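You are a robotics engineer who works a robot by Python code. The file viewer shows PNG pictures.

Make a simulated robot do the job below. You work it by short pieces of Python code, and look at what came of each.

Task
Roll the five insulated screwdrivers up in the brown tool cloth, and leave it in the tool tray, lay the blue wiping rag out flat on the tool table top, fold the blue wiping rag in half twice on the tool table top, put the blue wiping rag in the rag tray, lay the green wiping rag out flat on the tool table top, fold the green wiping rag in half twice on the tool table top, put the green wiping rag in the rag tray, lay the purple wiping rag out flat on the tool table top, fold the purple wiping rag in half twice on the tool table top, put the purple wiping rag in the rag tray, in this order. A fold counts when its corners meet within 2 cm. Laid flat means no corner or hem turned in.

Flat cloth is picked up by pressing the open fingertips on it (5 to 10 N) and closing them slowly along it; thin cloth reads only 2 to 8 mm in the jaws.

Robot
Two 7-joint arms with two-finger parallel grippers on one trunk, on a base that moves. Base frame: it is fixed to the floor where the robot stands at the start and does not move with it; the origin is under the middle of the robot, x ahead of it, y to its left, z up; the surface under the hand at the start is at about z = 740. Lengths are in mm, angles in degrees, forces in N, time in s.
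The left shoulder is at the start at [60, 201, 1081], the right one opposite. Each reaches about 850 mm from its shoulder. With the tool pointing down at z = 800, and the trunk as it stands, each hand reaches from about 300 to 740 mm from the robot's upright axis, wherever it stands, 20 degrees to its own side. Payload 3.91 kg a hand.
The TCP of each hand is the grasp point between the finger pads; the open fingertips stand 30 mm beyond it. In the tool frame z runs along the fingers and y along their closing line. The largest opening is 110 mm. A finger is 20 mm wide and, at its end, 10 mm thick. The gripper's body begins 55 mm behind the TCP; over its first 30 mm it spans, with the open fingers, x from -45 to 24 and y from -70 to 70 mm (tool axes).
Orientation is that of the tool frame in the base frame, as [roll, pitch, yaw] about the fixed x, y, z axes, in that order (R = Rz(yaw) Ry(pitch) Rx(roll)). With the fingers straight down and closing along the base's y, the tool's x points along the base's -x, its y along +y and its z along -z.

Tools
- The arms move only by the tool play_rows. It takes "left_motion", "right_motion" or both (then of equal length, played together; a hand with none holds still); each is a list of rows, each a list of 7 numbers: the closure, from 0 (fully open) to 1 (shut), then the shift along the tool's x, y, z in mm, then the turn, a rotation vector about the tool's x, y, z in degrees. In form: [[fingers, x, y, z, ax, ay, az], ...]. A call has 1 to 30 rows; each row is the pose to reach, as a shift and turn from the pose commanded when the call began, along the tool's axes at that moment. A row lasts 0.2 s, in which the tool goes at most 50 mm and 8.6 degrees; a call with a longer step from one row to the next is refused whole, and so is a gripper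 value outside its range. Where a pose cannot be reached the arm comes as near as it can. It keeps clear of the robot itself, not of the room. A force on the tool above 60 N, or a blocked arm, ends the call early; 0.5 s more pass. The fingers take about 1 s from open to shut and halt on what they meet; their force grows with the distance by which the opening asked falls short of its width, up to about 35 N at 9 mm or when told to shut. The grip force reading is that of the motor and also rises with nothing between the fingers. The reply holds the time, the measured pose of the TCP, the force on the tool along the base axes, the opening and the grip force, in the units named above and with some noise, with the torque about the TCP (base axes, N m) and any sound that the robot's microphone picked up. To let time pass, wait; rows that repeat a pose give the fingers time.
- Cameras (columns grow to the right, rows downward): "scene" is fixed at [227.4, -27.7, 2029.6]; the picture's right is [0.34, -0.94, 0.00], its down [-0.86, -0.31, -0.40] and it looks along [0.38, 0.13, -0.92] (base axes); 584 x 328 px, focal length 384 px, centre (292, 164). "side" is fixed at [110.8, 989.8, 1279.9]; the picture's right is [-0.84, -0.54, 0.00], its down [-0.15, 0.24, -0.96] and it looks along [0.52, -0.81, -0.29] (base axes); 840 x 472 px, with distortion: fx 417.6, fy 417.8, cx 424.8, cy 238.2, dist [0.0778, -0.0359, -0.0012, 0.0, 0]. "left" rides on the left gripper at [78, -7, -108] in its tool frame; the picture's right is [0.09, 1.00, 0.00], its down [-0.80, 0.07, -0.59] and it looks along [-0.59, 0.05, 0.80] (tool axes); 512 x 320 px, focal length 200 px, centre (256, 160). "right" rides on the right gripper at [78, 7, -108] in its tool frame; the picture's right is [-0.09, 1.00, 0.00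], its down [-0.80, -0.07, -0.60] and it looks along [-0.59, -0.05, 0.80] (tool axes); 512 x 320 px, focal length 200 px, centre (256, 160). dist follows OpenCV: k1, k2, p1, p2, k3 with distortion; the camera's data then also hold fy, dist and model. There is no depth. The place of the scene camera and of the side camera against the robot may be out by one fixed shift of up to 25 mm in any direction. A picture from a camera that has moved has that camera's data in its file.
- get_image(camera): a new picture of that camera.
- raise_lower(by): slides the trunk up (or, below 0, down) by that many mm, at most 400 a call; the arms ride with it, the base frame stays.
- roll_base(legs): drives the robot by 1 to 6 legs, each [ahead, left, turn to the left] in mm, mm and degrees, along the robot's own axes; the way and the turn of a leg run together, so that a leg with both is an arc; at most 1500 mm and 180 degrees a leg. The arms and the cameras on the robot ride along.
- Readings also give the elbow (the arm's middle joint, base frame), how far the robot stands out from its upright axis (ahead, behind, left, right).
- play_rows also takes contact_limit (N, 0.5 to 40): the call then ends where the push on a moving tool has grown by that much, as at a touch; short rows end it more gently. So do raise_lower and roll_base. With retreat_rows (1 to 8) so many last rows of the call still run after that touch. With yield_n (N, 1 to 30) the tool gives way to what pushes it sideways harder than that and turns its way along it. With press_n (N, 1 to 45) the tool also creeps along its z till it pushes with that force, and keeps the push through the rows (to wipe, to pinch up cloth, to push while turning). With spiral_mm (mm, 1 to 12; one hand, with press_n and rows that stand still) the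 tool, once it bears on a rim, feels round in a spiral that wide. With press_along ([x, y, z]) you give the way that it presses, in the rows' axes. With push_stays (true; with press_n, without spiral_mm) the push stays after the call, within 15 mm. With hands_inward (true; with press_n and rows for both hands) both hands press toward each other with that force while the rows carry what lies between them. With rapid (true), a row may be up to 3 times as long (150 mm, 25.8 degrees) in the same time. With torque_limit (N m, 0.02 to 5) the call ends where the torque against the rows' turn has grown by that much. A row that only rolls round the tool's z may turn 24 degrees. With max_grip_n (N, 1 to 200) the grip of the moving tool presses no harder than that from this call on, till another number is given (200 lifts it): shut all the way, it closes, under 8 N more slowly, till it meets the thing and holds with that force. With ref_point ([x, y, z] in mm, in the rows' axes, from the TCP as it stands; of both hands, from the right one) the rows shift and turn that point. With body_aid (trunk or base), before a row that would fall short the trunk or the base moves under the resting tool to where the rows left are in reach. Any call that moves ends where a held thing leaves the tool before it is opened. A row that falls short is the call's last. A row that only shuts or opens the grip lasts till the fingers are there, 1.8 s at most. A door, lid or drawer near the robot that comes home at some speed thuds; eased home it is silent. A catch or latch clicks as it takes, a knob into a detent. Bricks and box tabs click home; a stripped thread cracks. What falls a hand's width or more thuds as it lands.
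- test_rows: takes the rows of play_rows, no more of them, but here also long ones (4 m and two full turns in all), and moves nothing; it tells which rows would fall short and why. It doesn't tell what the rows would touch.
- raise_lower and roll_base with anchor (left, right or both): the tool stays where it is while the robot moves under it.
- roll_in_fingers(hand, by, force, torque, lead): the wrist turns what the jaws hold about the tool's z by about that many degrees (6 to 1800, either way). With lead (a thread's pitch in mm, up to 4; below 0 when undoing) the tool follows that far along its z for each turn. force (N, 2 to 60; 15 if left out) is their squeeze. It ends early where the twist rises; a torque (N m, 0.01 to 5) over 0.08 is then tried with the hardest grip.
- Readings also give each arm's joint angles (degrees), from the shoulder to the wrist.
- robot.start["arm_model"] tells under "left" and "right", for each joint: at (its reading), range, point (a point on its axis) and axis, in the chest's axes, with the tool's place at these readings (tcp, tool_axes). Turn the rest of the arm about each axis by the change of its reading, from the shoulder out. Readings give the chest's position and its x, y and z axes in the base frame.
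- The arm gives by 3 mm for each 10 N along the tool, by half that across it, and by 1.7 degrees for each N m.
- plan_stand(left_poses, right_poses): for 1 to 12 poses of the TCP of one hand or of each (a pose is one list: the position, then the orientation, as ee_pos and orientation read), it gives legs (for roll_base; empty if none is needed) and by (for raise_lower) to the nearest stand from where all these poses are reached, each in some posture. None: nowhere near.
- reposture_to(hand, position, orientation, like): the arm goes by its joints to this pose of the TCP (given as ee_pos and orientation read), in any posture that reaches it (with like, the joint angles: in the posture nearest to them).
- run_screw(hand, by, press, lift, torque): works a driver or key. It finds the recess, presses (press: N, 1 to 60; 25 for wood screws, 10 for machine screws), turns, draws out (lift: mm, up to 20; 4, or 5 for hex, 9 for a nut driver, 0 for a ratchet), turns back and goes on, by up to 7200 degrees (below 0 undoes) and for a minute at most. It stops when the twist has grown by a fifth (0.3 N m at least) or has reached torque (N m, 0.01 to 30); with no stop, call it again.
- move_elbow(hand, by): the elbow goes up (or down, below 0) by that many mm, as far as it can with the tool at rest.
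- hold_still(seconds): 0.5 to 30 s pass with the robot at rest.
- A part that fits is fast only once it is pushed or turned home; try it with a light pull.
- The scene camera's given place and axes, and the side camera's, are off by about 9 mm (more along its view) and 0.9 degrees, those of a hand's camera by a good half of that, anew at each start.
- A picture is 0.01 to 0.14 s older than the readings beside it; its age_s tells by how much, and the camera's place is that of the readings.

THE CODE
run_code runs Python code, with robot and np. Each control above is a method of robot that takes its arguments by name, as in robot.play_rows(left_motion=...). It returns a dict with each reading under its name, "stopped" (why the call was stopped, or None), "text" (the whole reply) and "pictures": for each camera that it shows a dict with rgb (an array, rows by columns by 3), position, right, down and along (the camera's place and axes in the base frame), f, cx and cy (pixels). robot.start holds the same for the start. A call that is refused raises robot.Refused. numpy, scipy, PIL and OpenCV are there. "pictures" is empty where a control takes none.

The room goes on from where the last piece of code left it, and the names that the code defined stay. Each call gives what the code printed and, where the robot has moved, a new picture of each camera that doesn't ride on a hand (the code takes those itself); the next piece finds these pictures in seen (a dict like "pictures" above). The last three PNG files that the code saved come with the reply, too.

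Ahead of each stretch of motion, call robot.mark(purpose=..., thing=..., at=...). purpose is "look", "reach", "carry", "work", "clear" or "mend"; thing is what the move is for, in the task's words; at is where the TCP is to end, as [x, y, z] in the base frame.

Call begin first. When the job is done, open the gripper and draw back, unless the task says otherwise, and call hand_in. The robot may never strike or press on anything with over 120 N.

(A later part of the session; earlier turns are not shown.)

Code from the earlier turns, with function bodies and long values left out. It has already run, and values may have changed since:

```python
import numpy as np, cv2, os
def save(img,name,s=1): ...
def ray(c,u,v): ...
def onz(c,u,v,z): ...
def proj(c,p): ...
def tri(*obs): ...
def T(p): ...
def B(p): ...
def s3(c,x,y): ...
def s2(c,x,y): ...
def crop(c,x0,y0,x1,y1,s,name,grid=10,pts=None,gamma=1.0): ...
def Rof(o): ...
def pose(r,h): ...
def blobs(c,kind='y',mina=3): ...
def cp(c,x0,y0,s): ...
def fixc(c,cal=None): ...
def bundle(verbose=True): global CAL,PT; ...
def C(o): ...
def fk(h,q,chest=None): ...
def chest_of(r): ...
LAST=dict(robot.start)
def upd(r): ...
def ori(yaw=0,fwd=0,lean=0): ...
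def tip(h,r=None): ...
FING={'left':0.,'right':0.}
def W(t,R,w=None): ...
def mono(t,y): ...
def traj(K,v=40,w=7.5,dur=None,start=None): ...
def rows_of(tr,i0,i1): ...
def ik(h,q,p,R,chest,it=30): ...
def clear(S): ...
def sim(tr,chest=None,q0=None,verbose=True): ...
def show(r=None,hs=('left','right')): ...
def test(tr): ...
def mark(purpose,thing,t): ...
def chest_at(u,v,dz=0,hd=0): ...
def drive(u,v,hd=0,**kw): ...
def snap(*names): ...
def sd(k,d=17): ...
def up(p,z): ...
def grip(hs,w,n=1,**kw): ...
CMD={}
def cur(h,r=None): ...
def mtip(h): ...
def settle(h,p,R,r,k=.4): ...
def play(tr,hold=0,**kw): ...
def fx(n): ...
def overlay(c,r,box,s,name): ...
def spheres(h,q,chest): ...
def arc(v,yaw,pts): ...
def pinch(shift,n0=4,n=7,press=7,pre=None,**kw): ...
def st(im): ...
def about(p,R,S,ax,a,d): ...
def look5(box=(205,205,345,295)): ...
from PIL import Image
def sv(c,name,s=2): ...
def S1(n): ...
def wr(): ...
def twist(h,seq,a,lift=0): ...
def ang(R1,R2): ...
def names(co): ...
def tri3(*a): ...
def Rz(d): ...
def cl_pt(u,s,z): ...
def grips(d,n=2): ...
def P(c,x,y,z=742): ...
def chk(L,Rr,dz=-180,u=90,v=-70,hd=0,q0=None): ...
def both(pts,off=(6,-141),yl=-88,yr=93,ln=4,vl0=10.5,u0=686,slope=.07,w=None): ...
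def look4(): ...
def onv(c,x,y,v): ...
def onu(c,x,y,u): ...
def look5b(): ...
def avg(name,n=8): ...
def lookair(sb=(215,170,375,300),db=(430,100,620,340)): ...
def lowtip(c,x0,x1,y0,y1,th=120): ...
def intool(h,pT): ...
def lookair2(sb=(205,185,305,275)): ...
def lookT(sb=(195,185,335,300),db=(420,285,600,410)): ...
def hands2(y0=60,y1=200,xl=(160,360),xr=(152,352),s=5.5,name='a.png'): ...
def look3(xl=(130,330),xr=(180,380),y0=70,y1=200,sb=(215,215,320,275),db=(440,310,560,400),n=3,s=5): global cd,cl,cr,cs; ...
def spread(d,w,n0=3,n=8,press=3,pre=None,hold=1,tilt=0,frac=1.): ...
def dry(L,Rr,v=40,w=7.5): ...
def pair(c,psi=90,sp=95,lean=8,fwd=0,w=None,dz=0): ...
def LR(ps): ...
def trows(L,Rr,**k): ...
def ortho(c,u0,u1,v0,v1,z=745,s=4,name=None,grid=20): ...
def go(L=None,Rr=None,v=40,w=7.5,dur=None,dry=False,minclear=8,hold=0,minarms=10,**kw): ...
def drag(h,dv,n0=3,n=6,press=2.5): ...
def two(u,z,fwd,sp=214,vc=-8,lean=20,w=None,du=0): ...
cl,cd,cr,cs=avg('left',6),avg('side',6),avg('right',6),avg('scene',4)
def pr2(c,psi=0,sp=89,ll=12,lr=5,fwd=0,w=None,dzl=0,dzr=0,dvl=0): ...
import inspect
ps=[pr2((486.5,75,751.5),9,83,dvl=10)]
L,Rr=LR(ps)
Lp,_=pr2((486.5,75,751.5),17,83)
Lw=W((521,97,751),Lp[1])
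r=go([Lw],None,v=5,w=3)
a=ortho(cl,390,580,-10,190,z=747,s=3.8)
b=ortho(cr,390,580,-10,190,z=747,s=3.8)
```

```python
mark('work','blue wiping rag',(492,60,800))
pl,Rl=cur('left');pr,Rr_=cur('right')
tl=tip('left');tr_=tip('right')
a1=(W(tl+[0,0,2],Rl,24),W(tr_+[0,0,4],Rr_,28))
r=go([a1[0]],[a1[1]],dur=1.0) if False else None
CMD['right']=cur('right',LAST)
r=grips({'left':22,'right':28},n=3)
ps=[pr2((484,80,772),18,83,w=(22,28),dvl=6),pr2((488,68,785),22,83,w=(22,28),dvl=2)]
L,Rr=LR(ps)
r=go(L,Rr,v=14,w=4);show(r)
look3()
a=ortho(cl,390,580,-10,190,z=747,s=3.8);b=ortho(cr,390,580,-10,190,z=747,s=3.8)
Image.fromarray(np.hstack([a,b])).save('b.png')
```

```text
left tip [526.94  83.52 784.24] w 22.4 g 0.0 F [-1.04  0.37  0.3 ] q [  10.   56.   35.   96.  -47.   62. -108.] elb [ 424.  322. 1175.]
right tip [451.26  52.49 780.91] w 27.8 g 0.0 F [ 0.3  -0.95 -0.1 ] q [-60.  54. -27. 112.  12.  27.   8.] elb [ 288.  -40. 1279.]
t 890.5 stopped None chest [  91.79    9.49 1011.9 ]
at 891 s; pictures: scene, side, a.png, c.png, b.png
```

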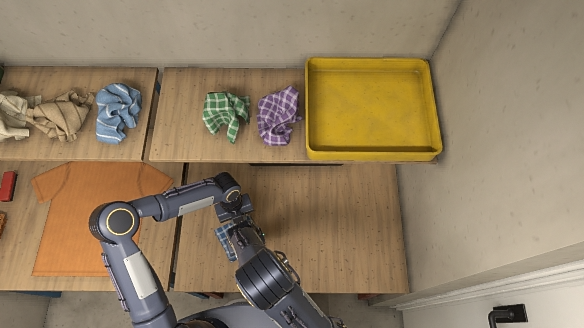

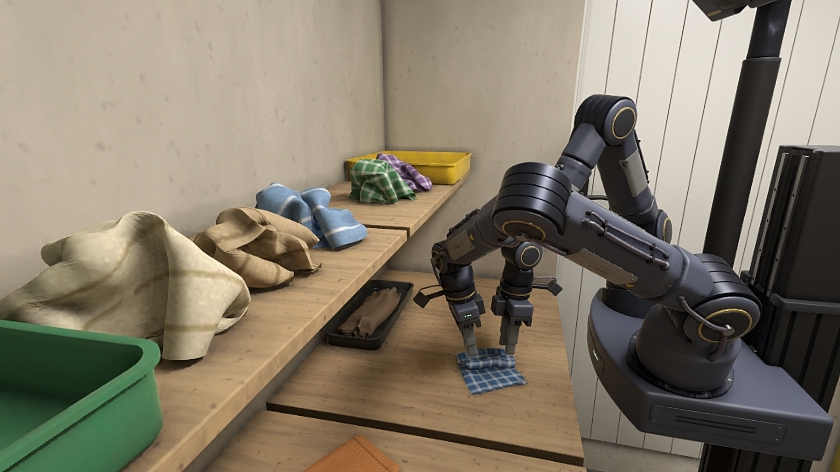

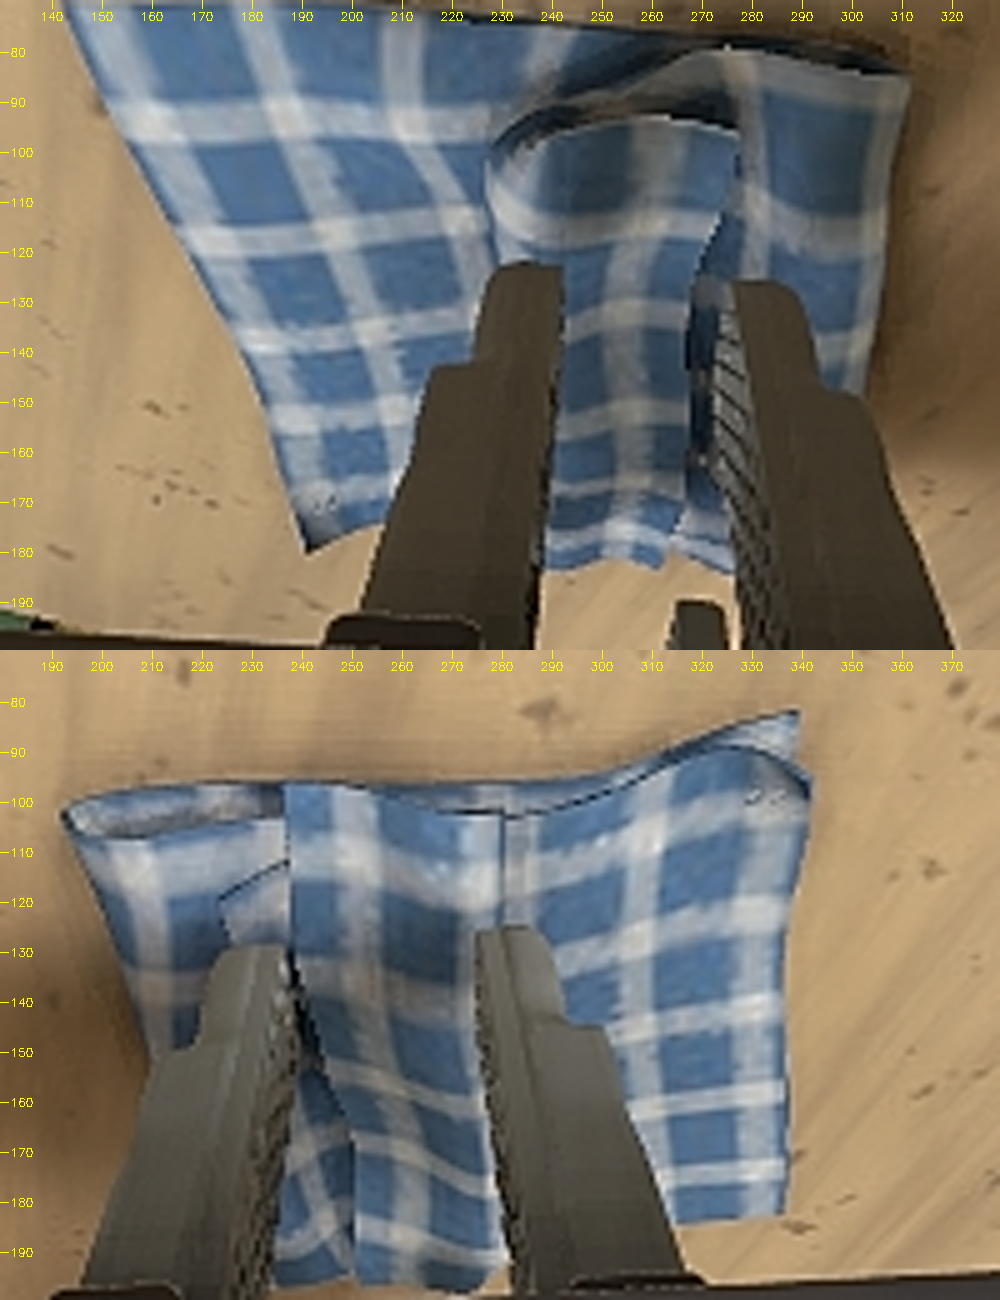

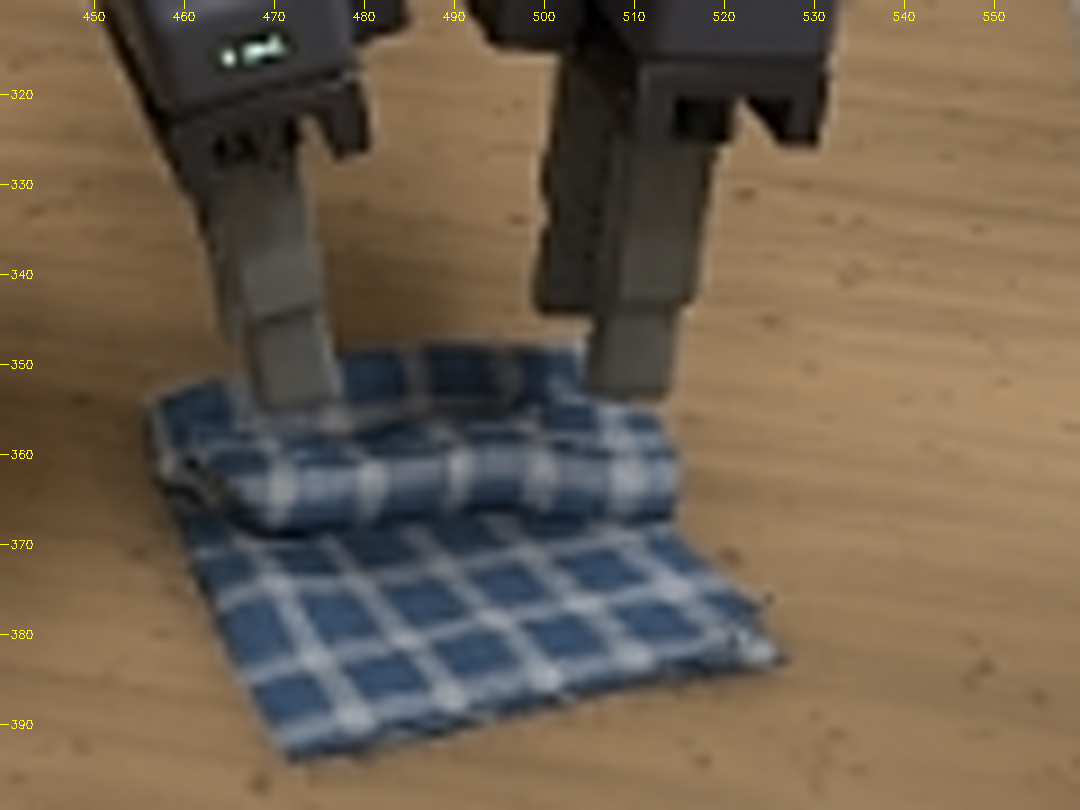

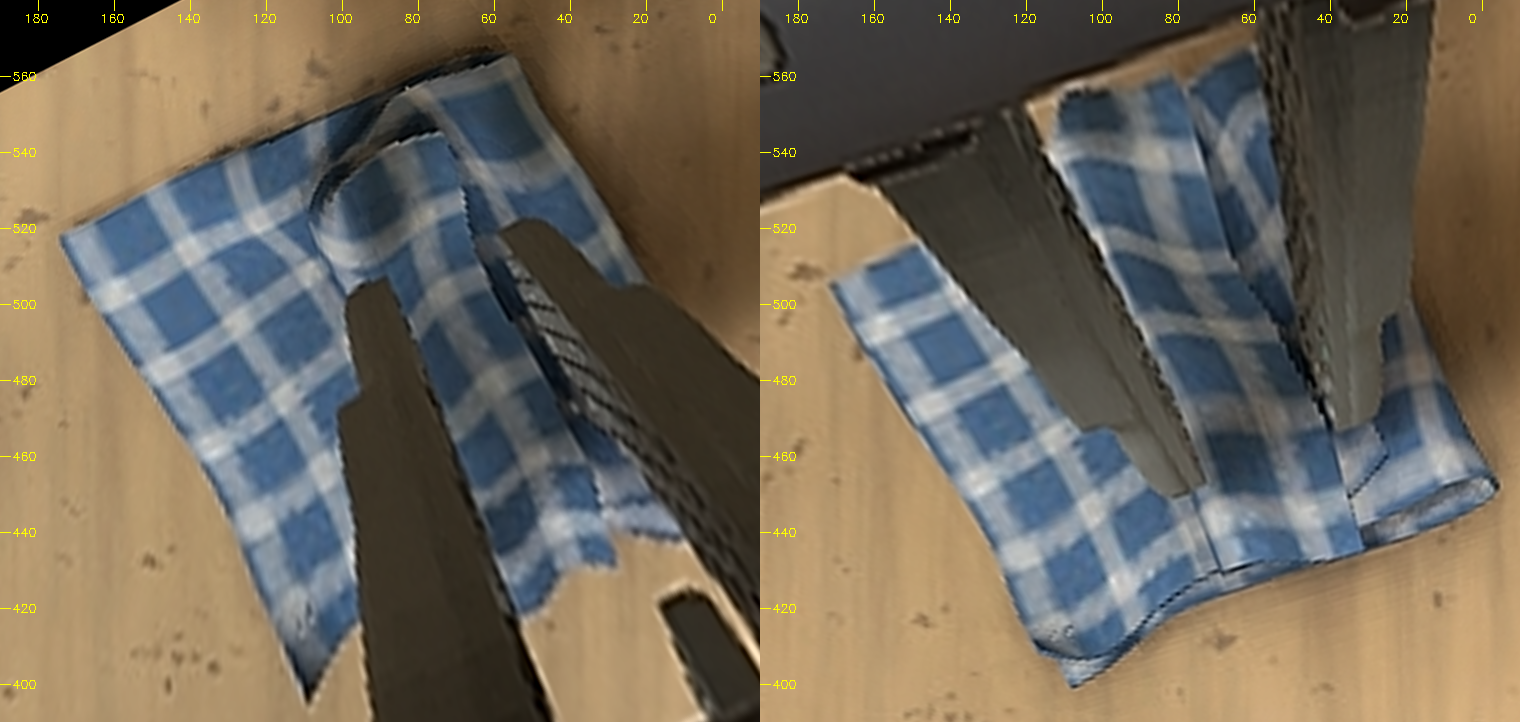

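```python
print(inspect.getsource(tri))
print('crease far top',tri(cl,(311,84),cd,(455.8,354.5)))
print('hem far',tri(cl,(277.5,97),cd,(461,357.5)))
print('hem near',tri(cr,(237,96.5),cl,(262,183)))
print('stat far',tri(cl,(142,68),cd,(471,394)), 'near',tri(cr,(339,82),cd,(527,382.5)))
for z in(745,750,755): print(z,P(cr,192,103,z),P(cl,311,84,z),P(cr,224,119,z))
crop(cr,170,60,380,230,5.5,'a.png');crop(cl,130,50,340,220,5.5,'b.png')
```

```text
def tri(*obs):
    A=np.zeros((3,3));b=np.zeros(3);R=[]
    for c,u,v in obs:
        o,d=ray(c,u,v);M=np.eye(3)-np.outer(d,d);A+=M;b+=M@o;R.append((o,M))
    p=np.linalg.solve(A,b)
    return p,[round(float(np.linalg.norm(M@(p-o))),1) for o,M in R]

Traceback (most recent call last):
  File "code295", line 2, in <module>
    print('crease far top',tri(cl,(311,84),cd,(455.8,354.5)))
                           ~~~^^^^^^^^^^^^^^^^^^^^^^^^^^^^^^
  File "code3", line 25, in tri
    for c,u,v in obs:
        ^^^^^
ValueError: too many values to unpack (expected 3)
at 891 s; pictures: none, as the robot has not moved
```

```python
def t3(*o):
    p,e=tri(*o);return T(p).round(1),e
print('crease far top',t3((cl,311,84),(cd,455.8,354.5)))
print('hem far',t3((cl,277.5,97),(cd,461,357.5)))
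print('hem near',t3((cr,237,96.5),(cl,262,183)))
print('stat far',t3((cl,142,68),(cd,471,394)), 'near',t3((cr,339,82),(cd,527,382.5)))
for z in(745,750,755): print(z,P(cr,192,103,z),P(cl,311,84,z),P(cr,224,119,z))
crop(cr,170,60,380,230,5.5,'a.png');crop(cl,130,50,340,220,5.5,'b.png')
```

```text
crease far top (array([565. ,  55.8, 748.8]), [2.1, 2.1])
hem far (array([548.7,  76.3, 756.7]), [0.8, 0.8])
hem near (array([435. ,  30.3, 749.2]), [1.4, 1.4])
stat far (array([513.1, 176.6, 739.8]), [1.0, 1.0]) near (array([401. , 110.7, 741.6]), [0.6, 0.6])
745 [453.5  -4.5 745. ] [565.7  55.3 745. ] [460.9  25.4 745. ]
750 [450.8  -3.6 750. ] [567.4  57.7 750. ] [458.   25.4 750. ]
755 [448.1  -2.7 755. ] [569.  60. 755.] [455.   25.3 755. ]
at 891 s; pictures: a.png, b.png
```

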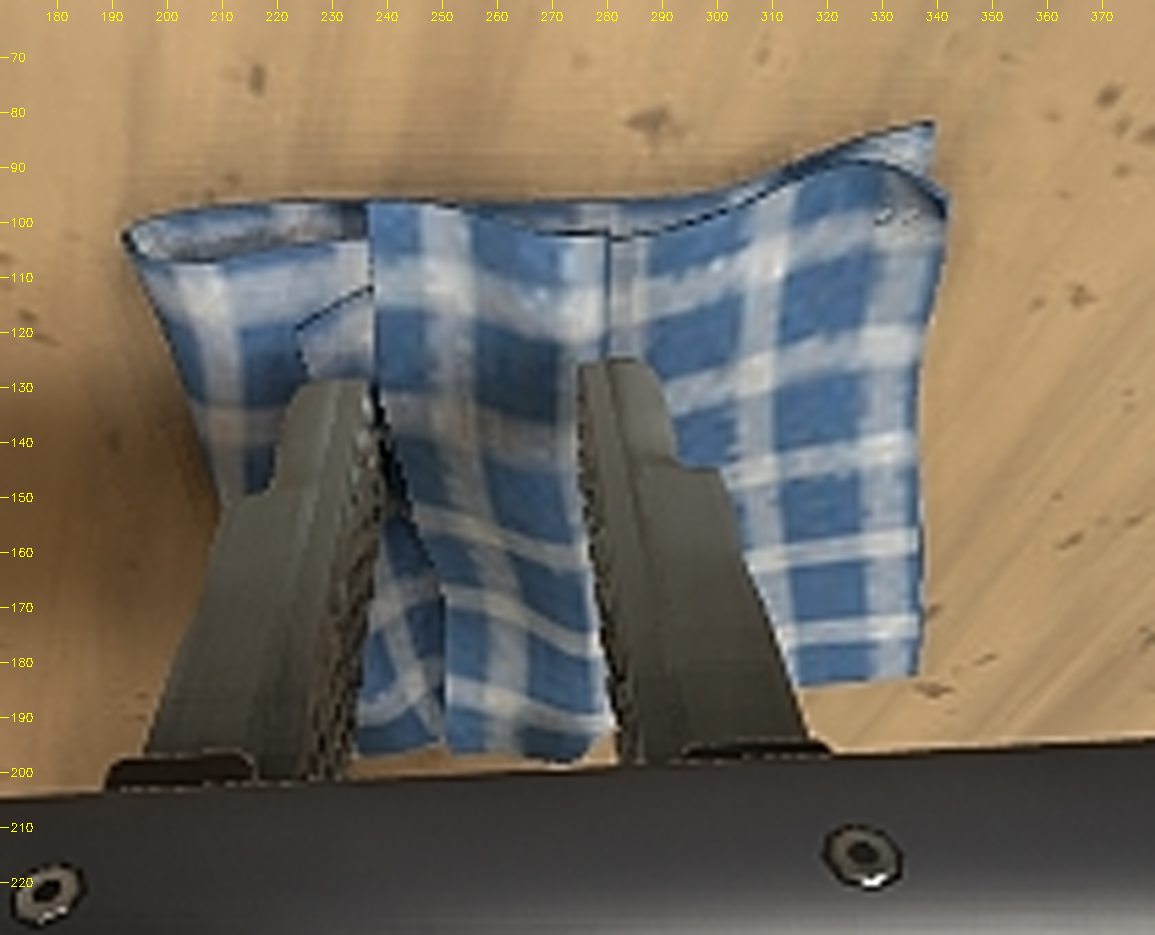

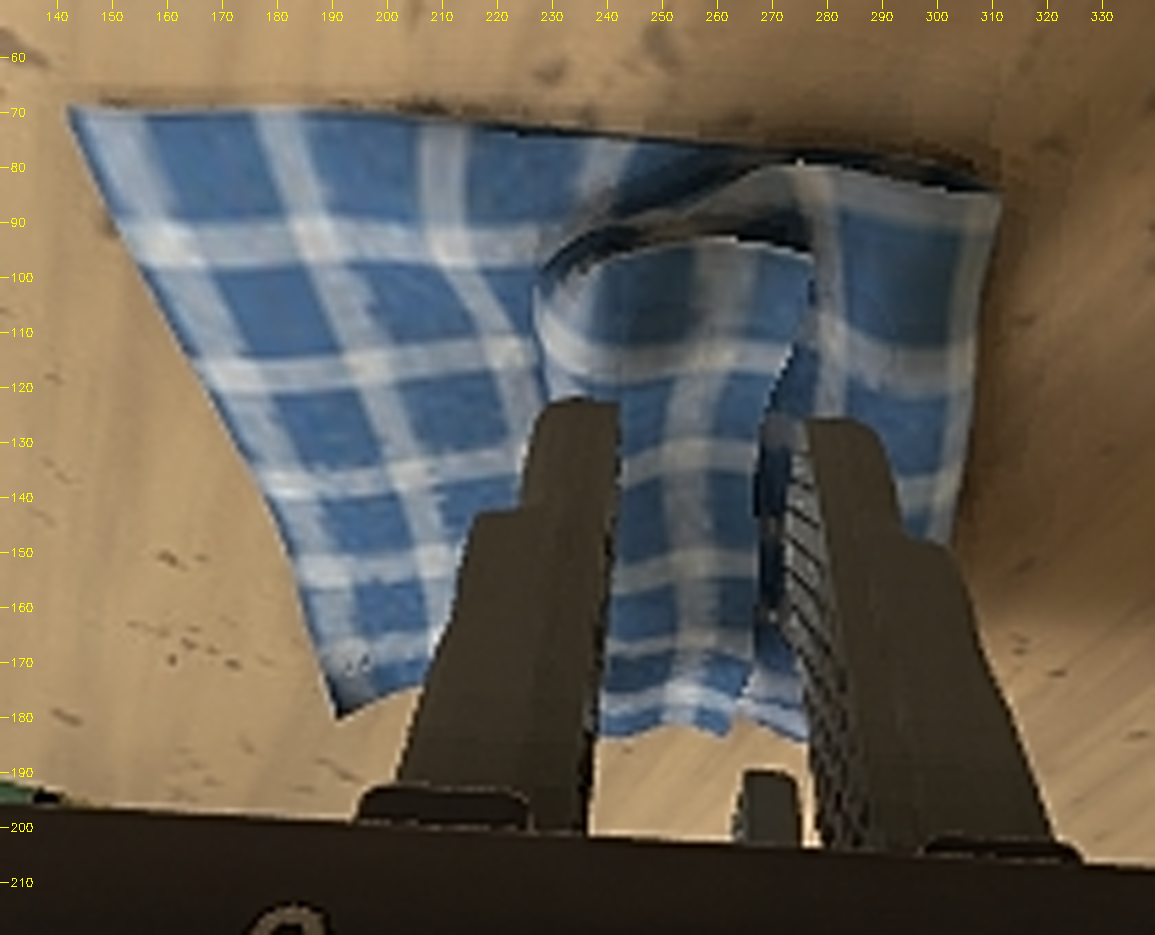

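```python
n_=np.array([-.454,.891,0]);c0=np.array([508.1,24.6,0])
ps=[pr2(c0+n_*8+[0,0,776],26,80,ll=13,lr=6,w=0),pr2(c0-n_*1+[0,0,763],27,78,ll=14,lr=7,w=0),pr2(c0+n_*4+[0,0,755],27,78,ll=14,lr=7,w=0),pr2(c0+n_*12+[0,0,750],27,78,ll=14,lr=7,w=0)]
L,Rr=LR(ps);dry(L,Rr,v=12,w=4)
e=pr2(c0+n_*67+[0,0,748],27,78,ll=14,lr=7,w=110)
dry(L+[e[0]],Rr+[e[1]],v=12,w=4)
```

```text
sim left rows 8 clear (35, 'fore-shelf', 4) ikerr 0.2 q [   7.   63.   33.   90.  -46.   60. -104.] elbow [ 447.  302. 1144.]
 sim right rows 8 clear (90, 'body-table', 8) ikerr 0.3 q [-51.  55. -25. 115.   9.  18.  -1.] elbow [ 325.  -54. 1266.]
 arms (32, 'body/body', 1)
 sim left rows 13 clear (35, 'fore-shelf', 4) ikerr 0.3 q [  14.   57.   33.   99.  -48.   57. -106.] elbow [ 425.  340. 1159.]
 sim right rows 13 clear (88, 'body-table', 12) ikerr 0.3 q [-59.  59. -24. 112.  12.  19.   6.] elbow [ 299.  -18. 1261.]
 arms (32, 'body/body', 1)
at 891 s; pictures: none, as the robot has not moved
```

```python
mark('work','blue wiping rag',(503,35,778))
r=go(L,Rr,v=9,w=4);show(r)
look3(xl=(110,330),xr=(180,400))
```

```text
left tip [538.34  52.81 749.27] w 0.2 g 24.8 F [-0.52 -0.88  0.8 ] q [   7.   63.   33.   90.  -46.   60. -104.] elb [ 447.  299. 1143.]
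right tip [469.66  15.47 750.32] w 0.1 g 26.3 F [-0.16 -0.15 -0.3 ] q [-50.  55. -24. 115.   8.  18.  -1.] elb [ 327.  -57. 1263.]
t 893.1 stopped None chest [  91.88    9.46 1011.9 ]
at 893 s; pictures: scene, side, a.png, b.png, c.png
```

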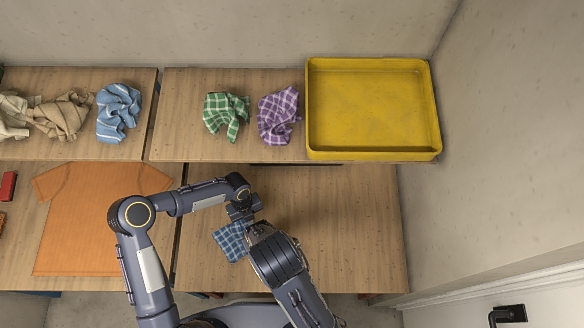

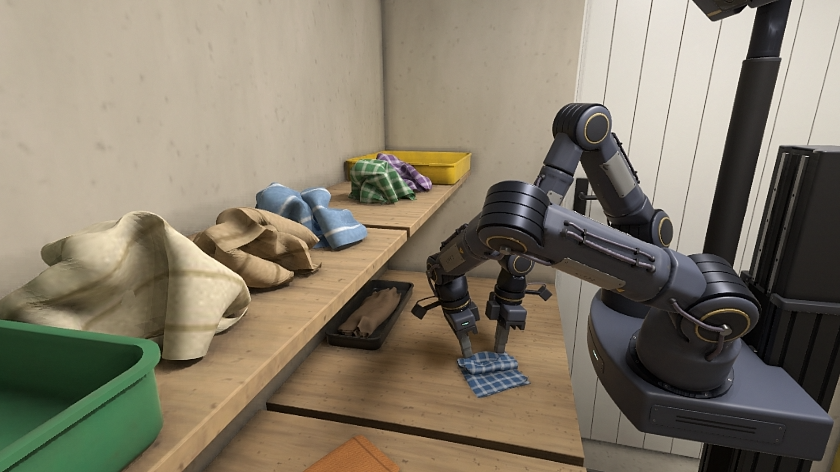

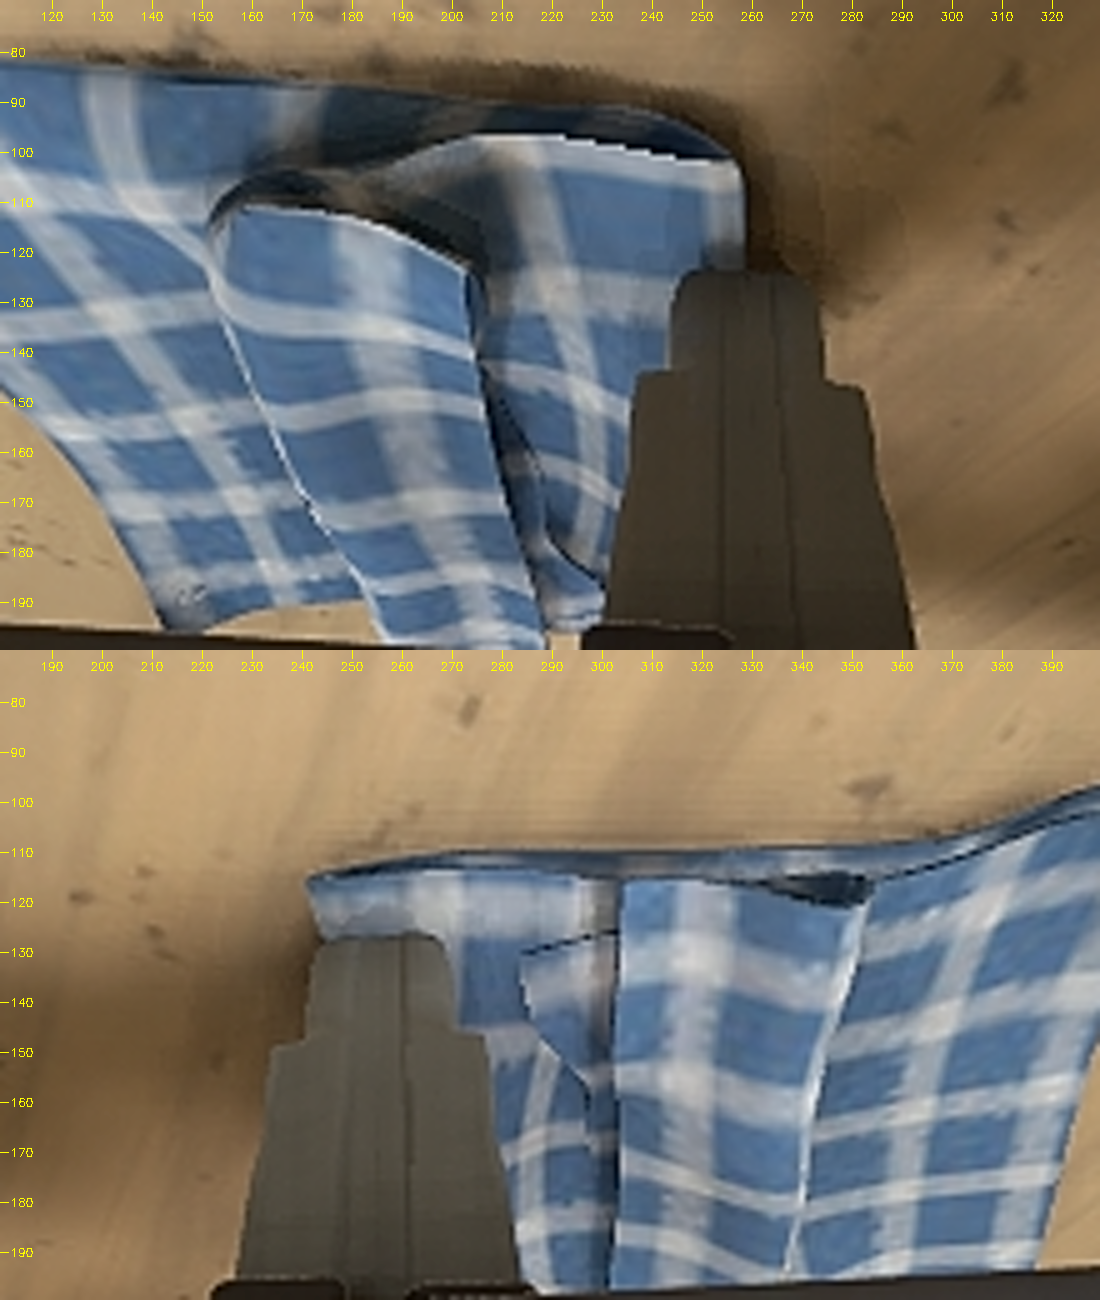

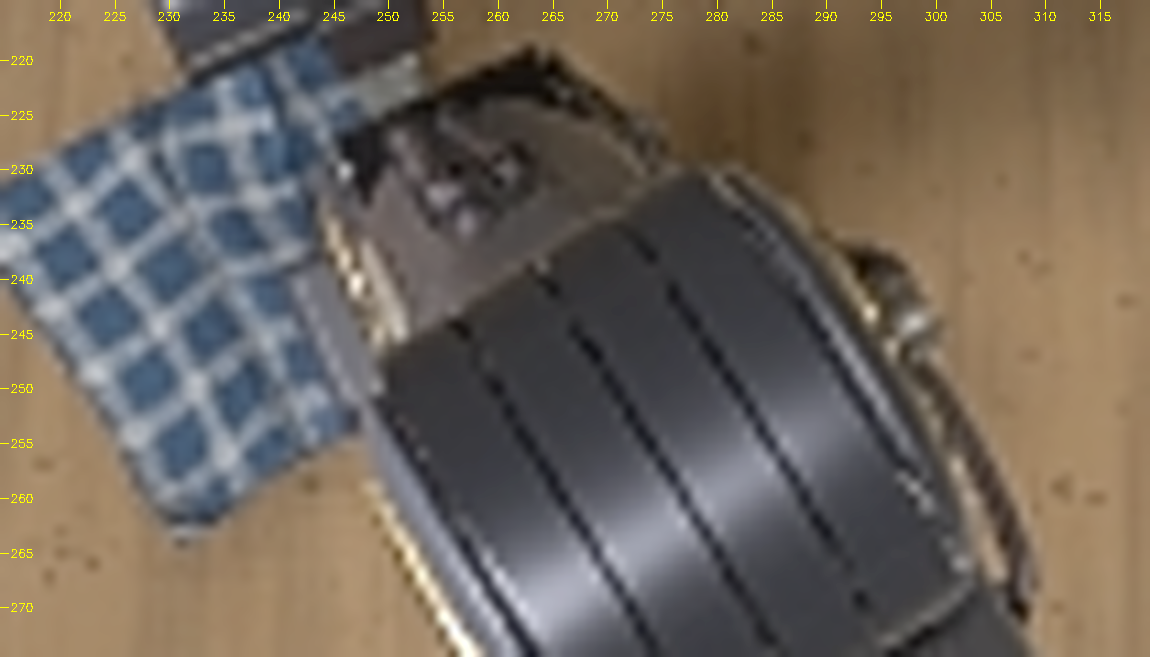

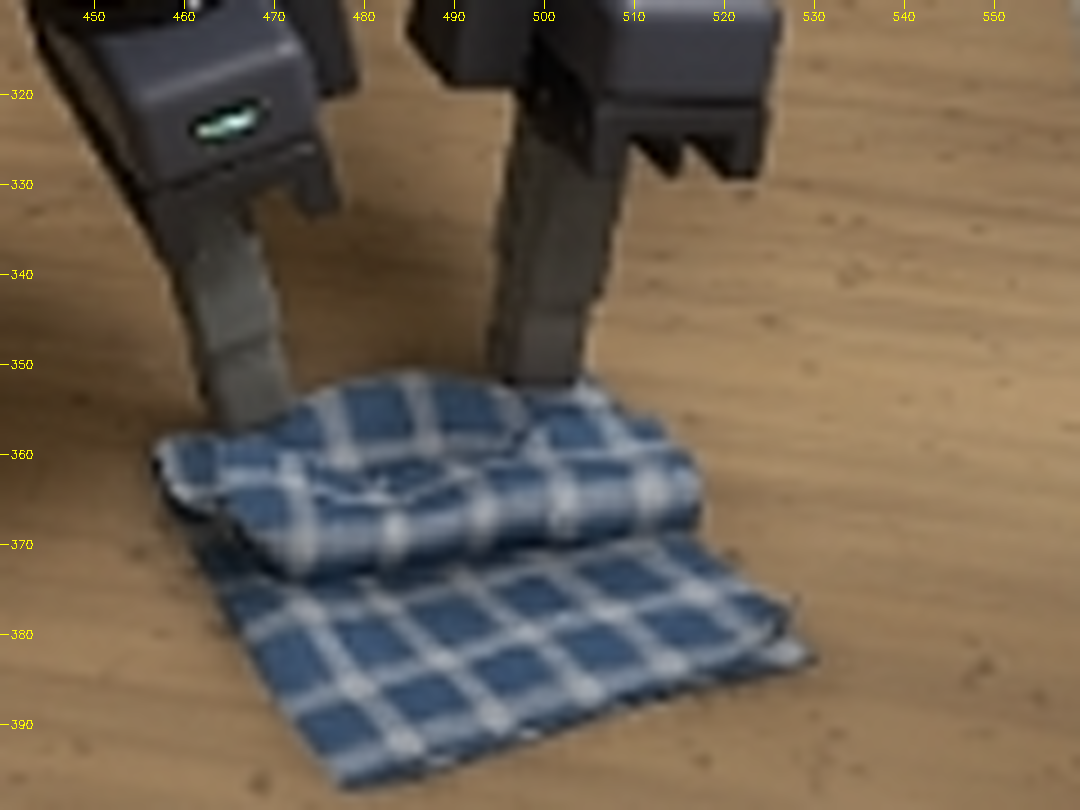

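```python
def spread(d,w,n0=3,n=8,press=3,pre=None,hold=1,tilt=0,frac=1.):
    """press and open the jaws to w (or dict); d: hand-> unit dir (table) of the moving finger; tilt (deg, or dict) lifts the moving finger"""
    a={};ww=w if isinstance(w,dict) else {h:w for h in d};tt=tilt if isinstance(tilt,dict) else {h:tilt for h in d}
    for h,s in d.items():
        s=np.array(s,float);p,R=cur(h);f0=FING[h];f1=1-ww[h]/110;dd=R.T@(s*(f0-f1)*110/2*frac);d0=R.T@np.array((pre or {}).get(h,[0,0,0]),float)
        rv=[float(x) for x in R.T@(np.cross(s,[0,0,1.])*tt[h])]
        rows=[[f0,*[float(x) for x in d0],*rv]]*n0+[[float(f0+(f1-f0)*k/n),*[float(x) for x in d0+dd*k/n],*rv] for k in range(1,n+1)]
        a[h+'_motion']=rows+[rows[-1]]*hold
    r=upd(robot.play_rows(press_n=press,**a))
    for h in d: FING[h]=1-ww[h]/110;CMD[h]=cur(h,r)
    extra=[l for l in r['text'].split('\n') if not any(l.startswith(s) for s in('left_','right_','time','trunk','robot x','stands','chest','left joints','right joints'))]
    if extra: print(extra)
    return r
print(P(cl,204,135,757),P(cl,208,160,755),(P(cl,204,135,757)-tip('left'))@n_,(P(cl,208,160,755)-tip('left'))@n_)
tl=tip('left');Rl=CMD['left'][1]
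mark('work','blue wiping rag',tl+n_*70+[0,0,28])
r=go([W(tl+n_*2+[0,0,14],Rl),W(tl+n_*17+[0,0,16],Rl),W(tl+n_*21+[0,0,1],Rl)],None,v=9,w=4);show(r)
look3(xl=(110,330),xr=(180,400))
```

```text
[526.5  86.  757. ] [499.9  73.3 755. ] 34.59297078893068 35.353670788930685
left tip [527.83  69.76 751.35] w 0.2 g 24.7 F [ 0.34 -0.23  0.2 ] q [   9.   60.   32.   94.  -47.   59. -104.] elb [ 439.  313. 1153.]
right tip [469.66  15.47 750.42] w 0.1 g 26.4 F [-0.01  0.85  0.1 ] q [-50.  55. -24. 115.   8.  18.  -1.] elb [ 327.  -57. 1263.]
t 894.8 stopped None chest [  91.88    9.46 1011.9 ]
at 895 s; pictures: scene, side, a.png, b.png, c.png
```

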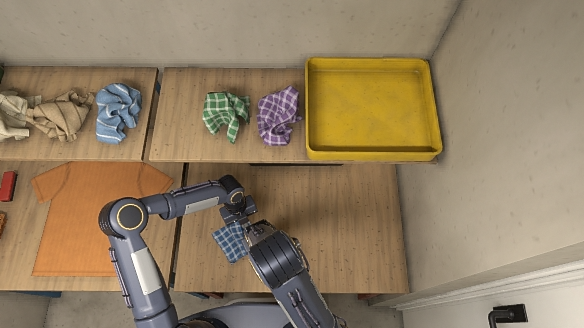

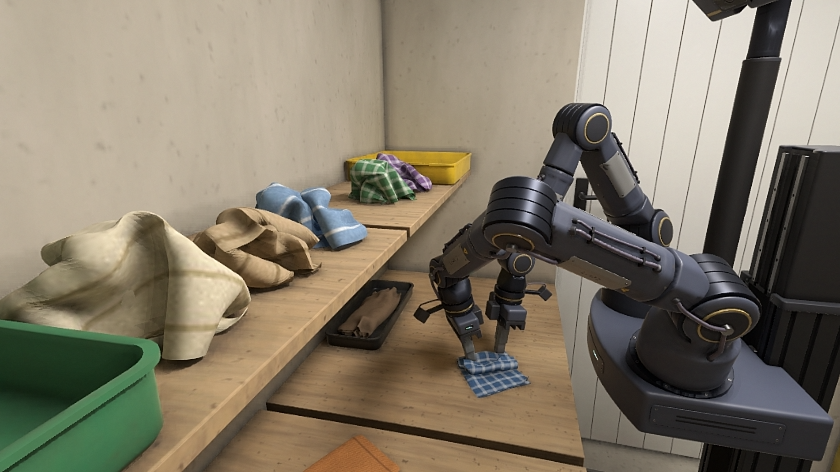

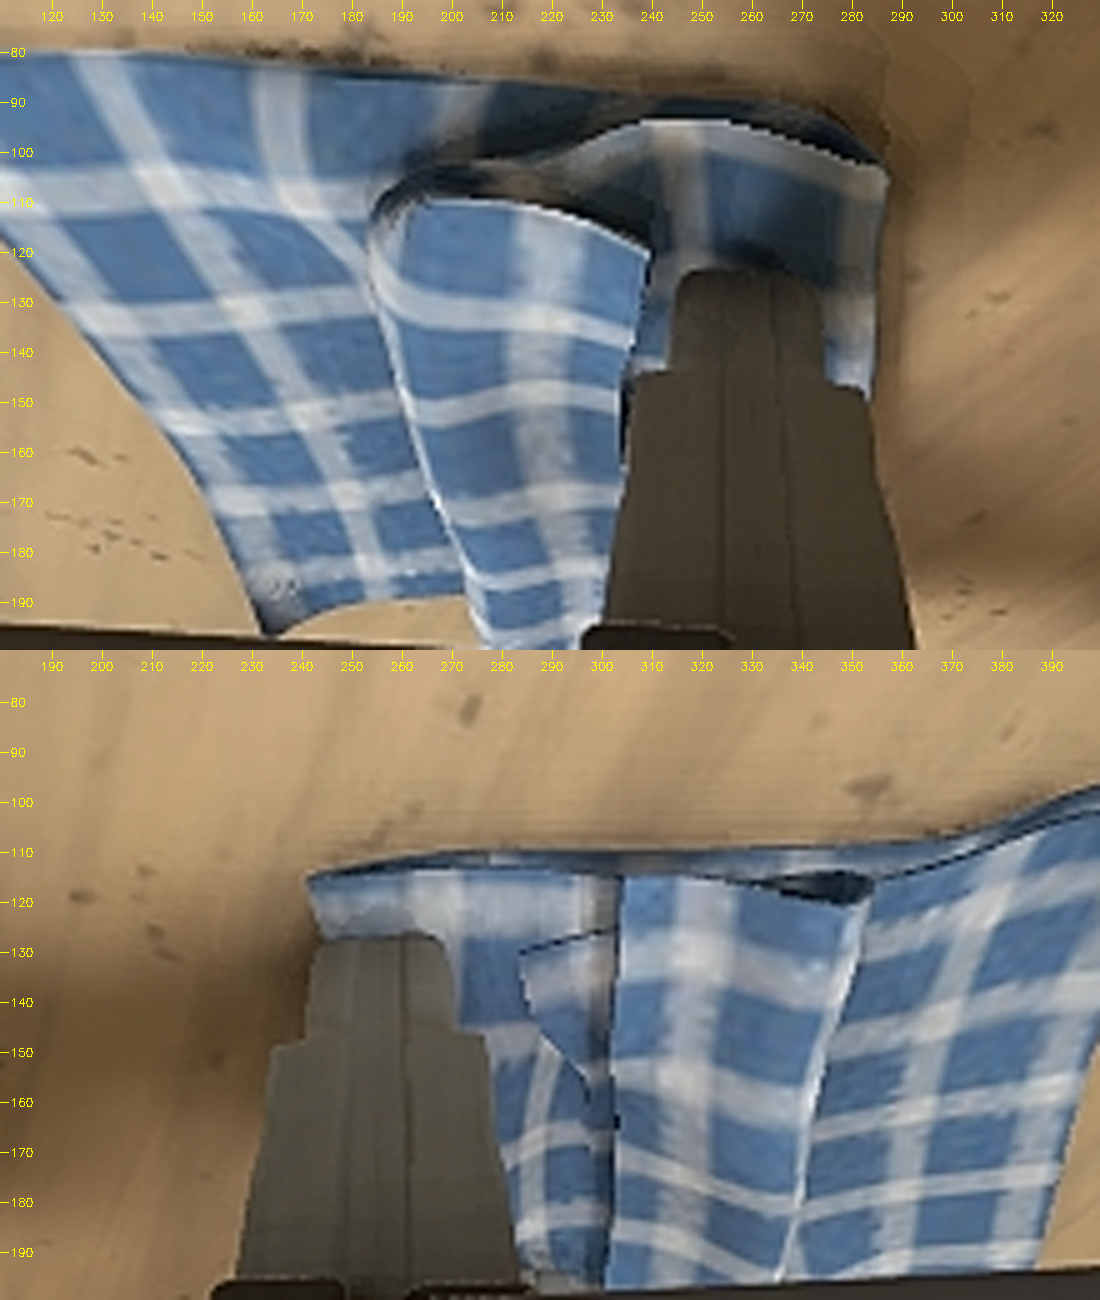

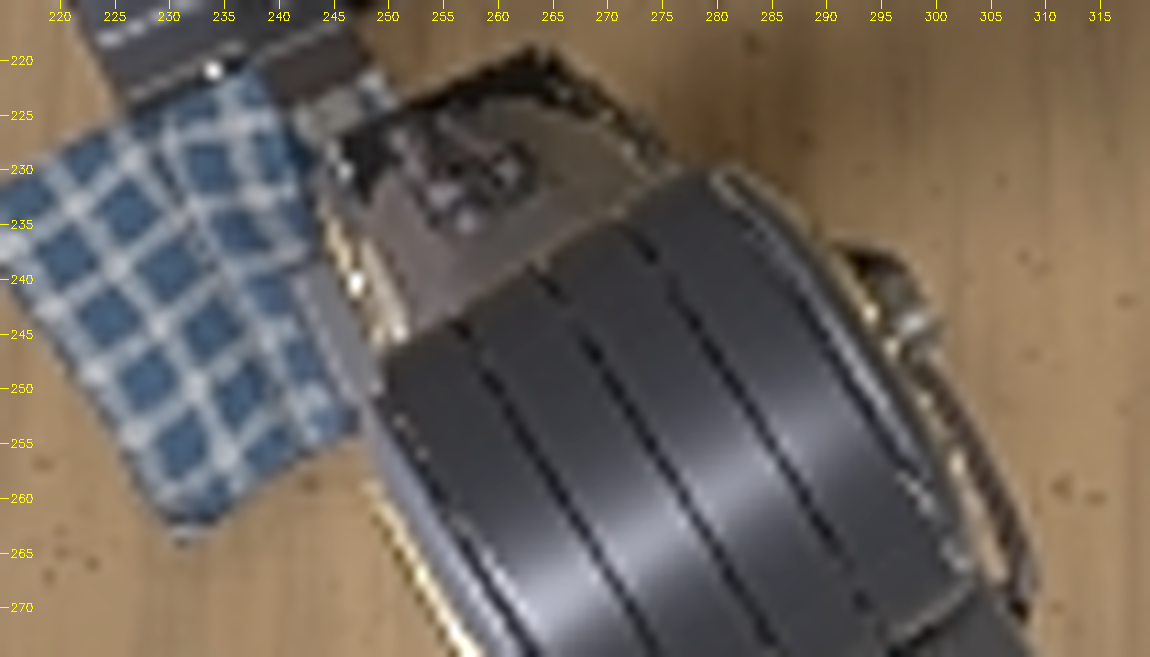

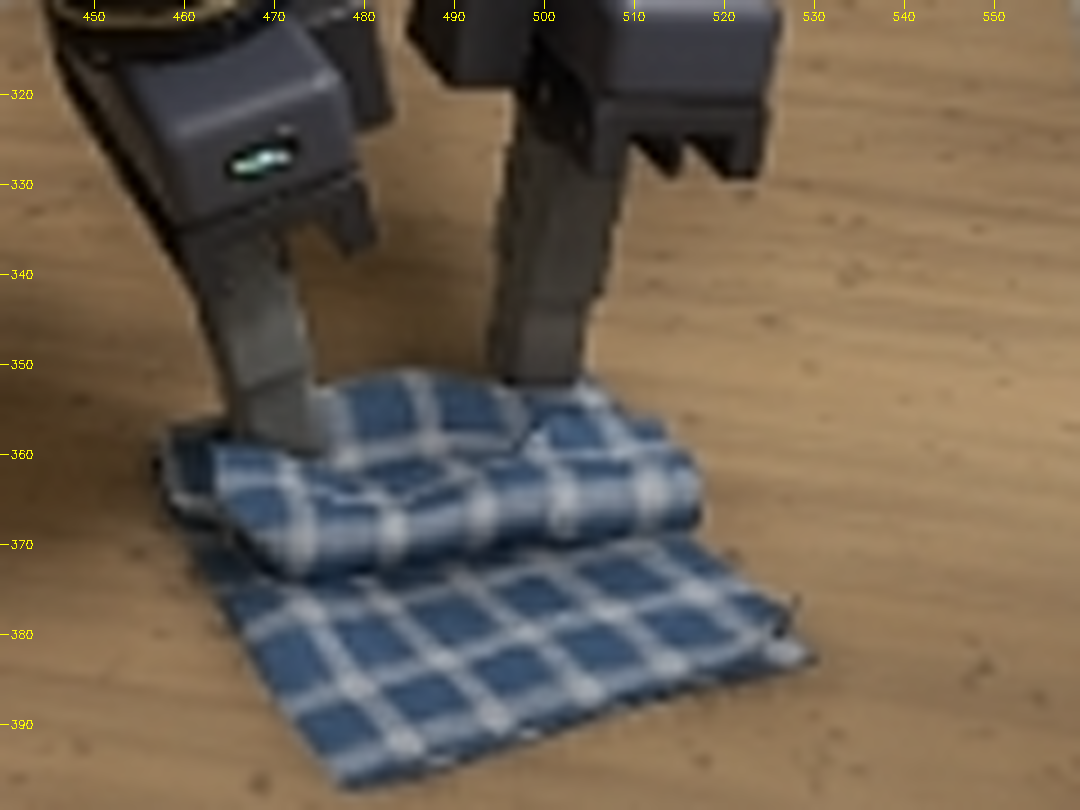

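```python
r=spread({'left':n_,'right':n_},{'left':92,'right':110},n0=5,n=10,press=4,tilt={'left':2.,'right':1.8});show(r)
look3(xl=(130,380),xr=(130,380),y0=60,s=4.5,sb=(200,205,305,275))
```

```text
left tip [505.11 112.75 746.17] w 91.9 g 0.6 F [ 0.44 -0.26  2.9 ] q [  13.   56.   31.  100.  -48.   57. -105.] elb [ 420.  339. 1165.]
right tip [442.95  65.78 747.82] w 110.1 g 0.1 F [-0.3  -0.53  0.6 ] q [-56.  58. -22. 113.  11.  19.   4.] elb [ 311.  -32. 1262.]
t 898.5 stopped None chest [  91.69    9.52 1011.9 ]
at 899 s; pictures: scene, side, a.png, b.png, c.png
```

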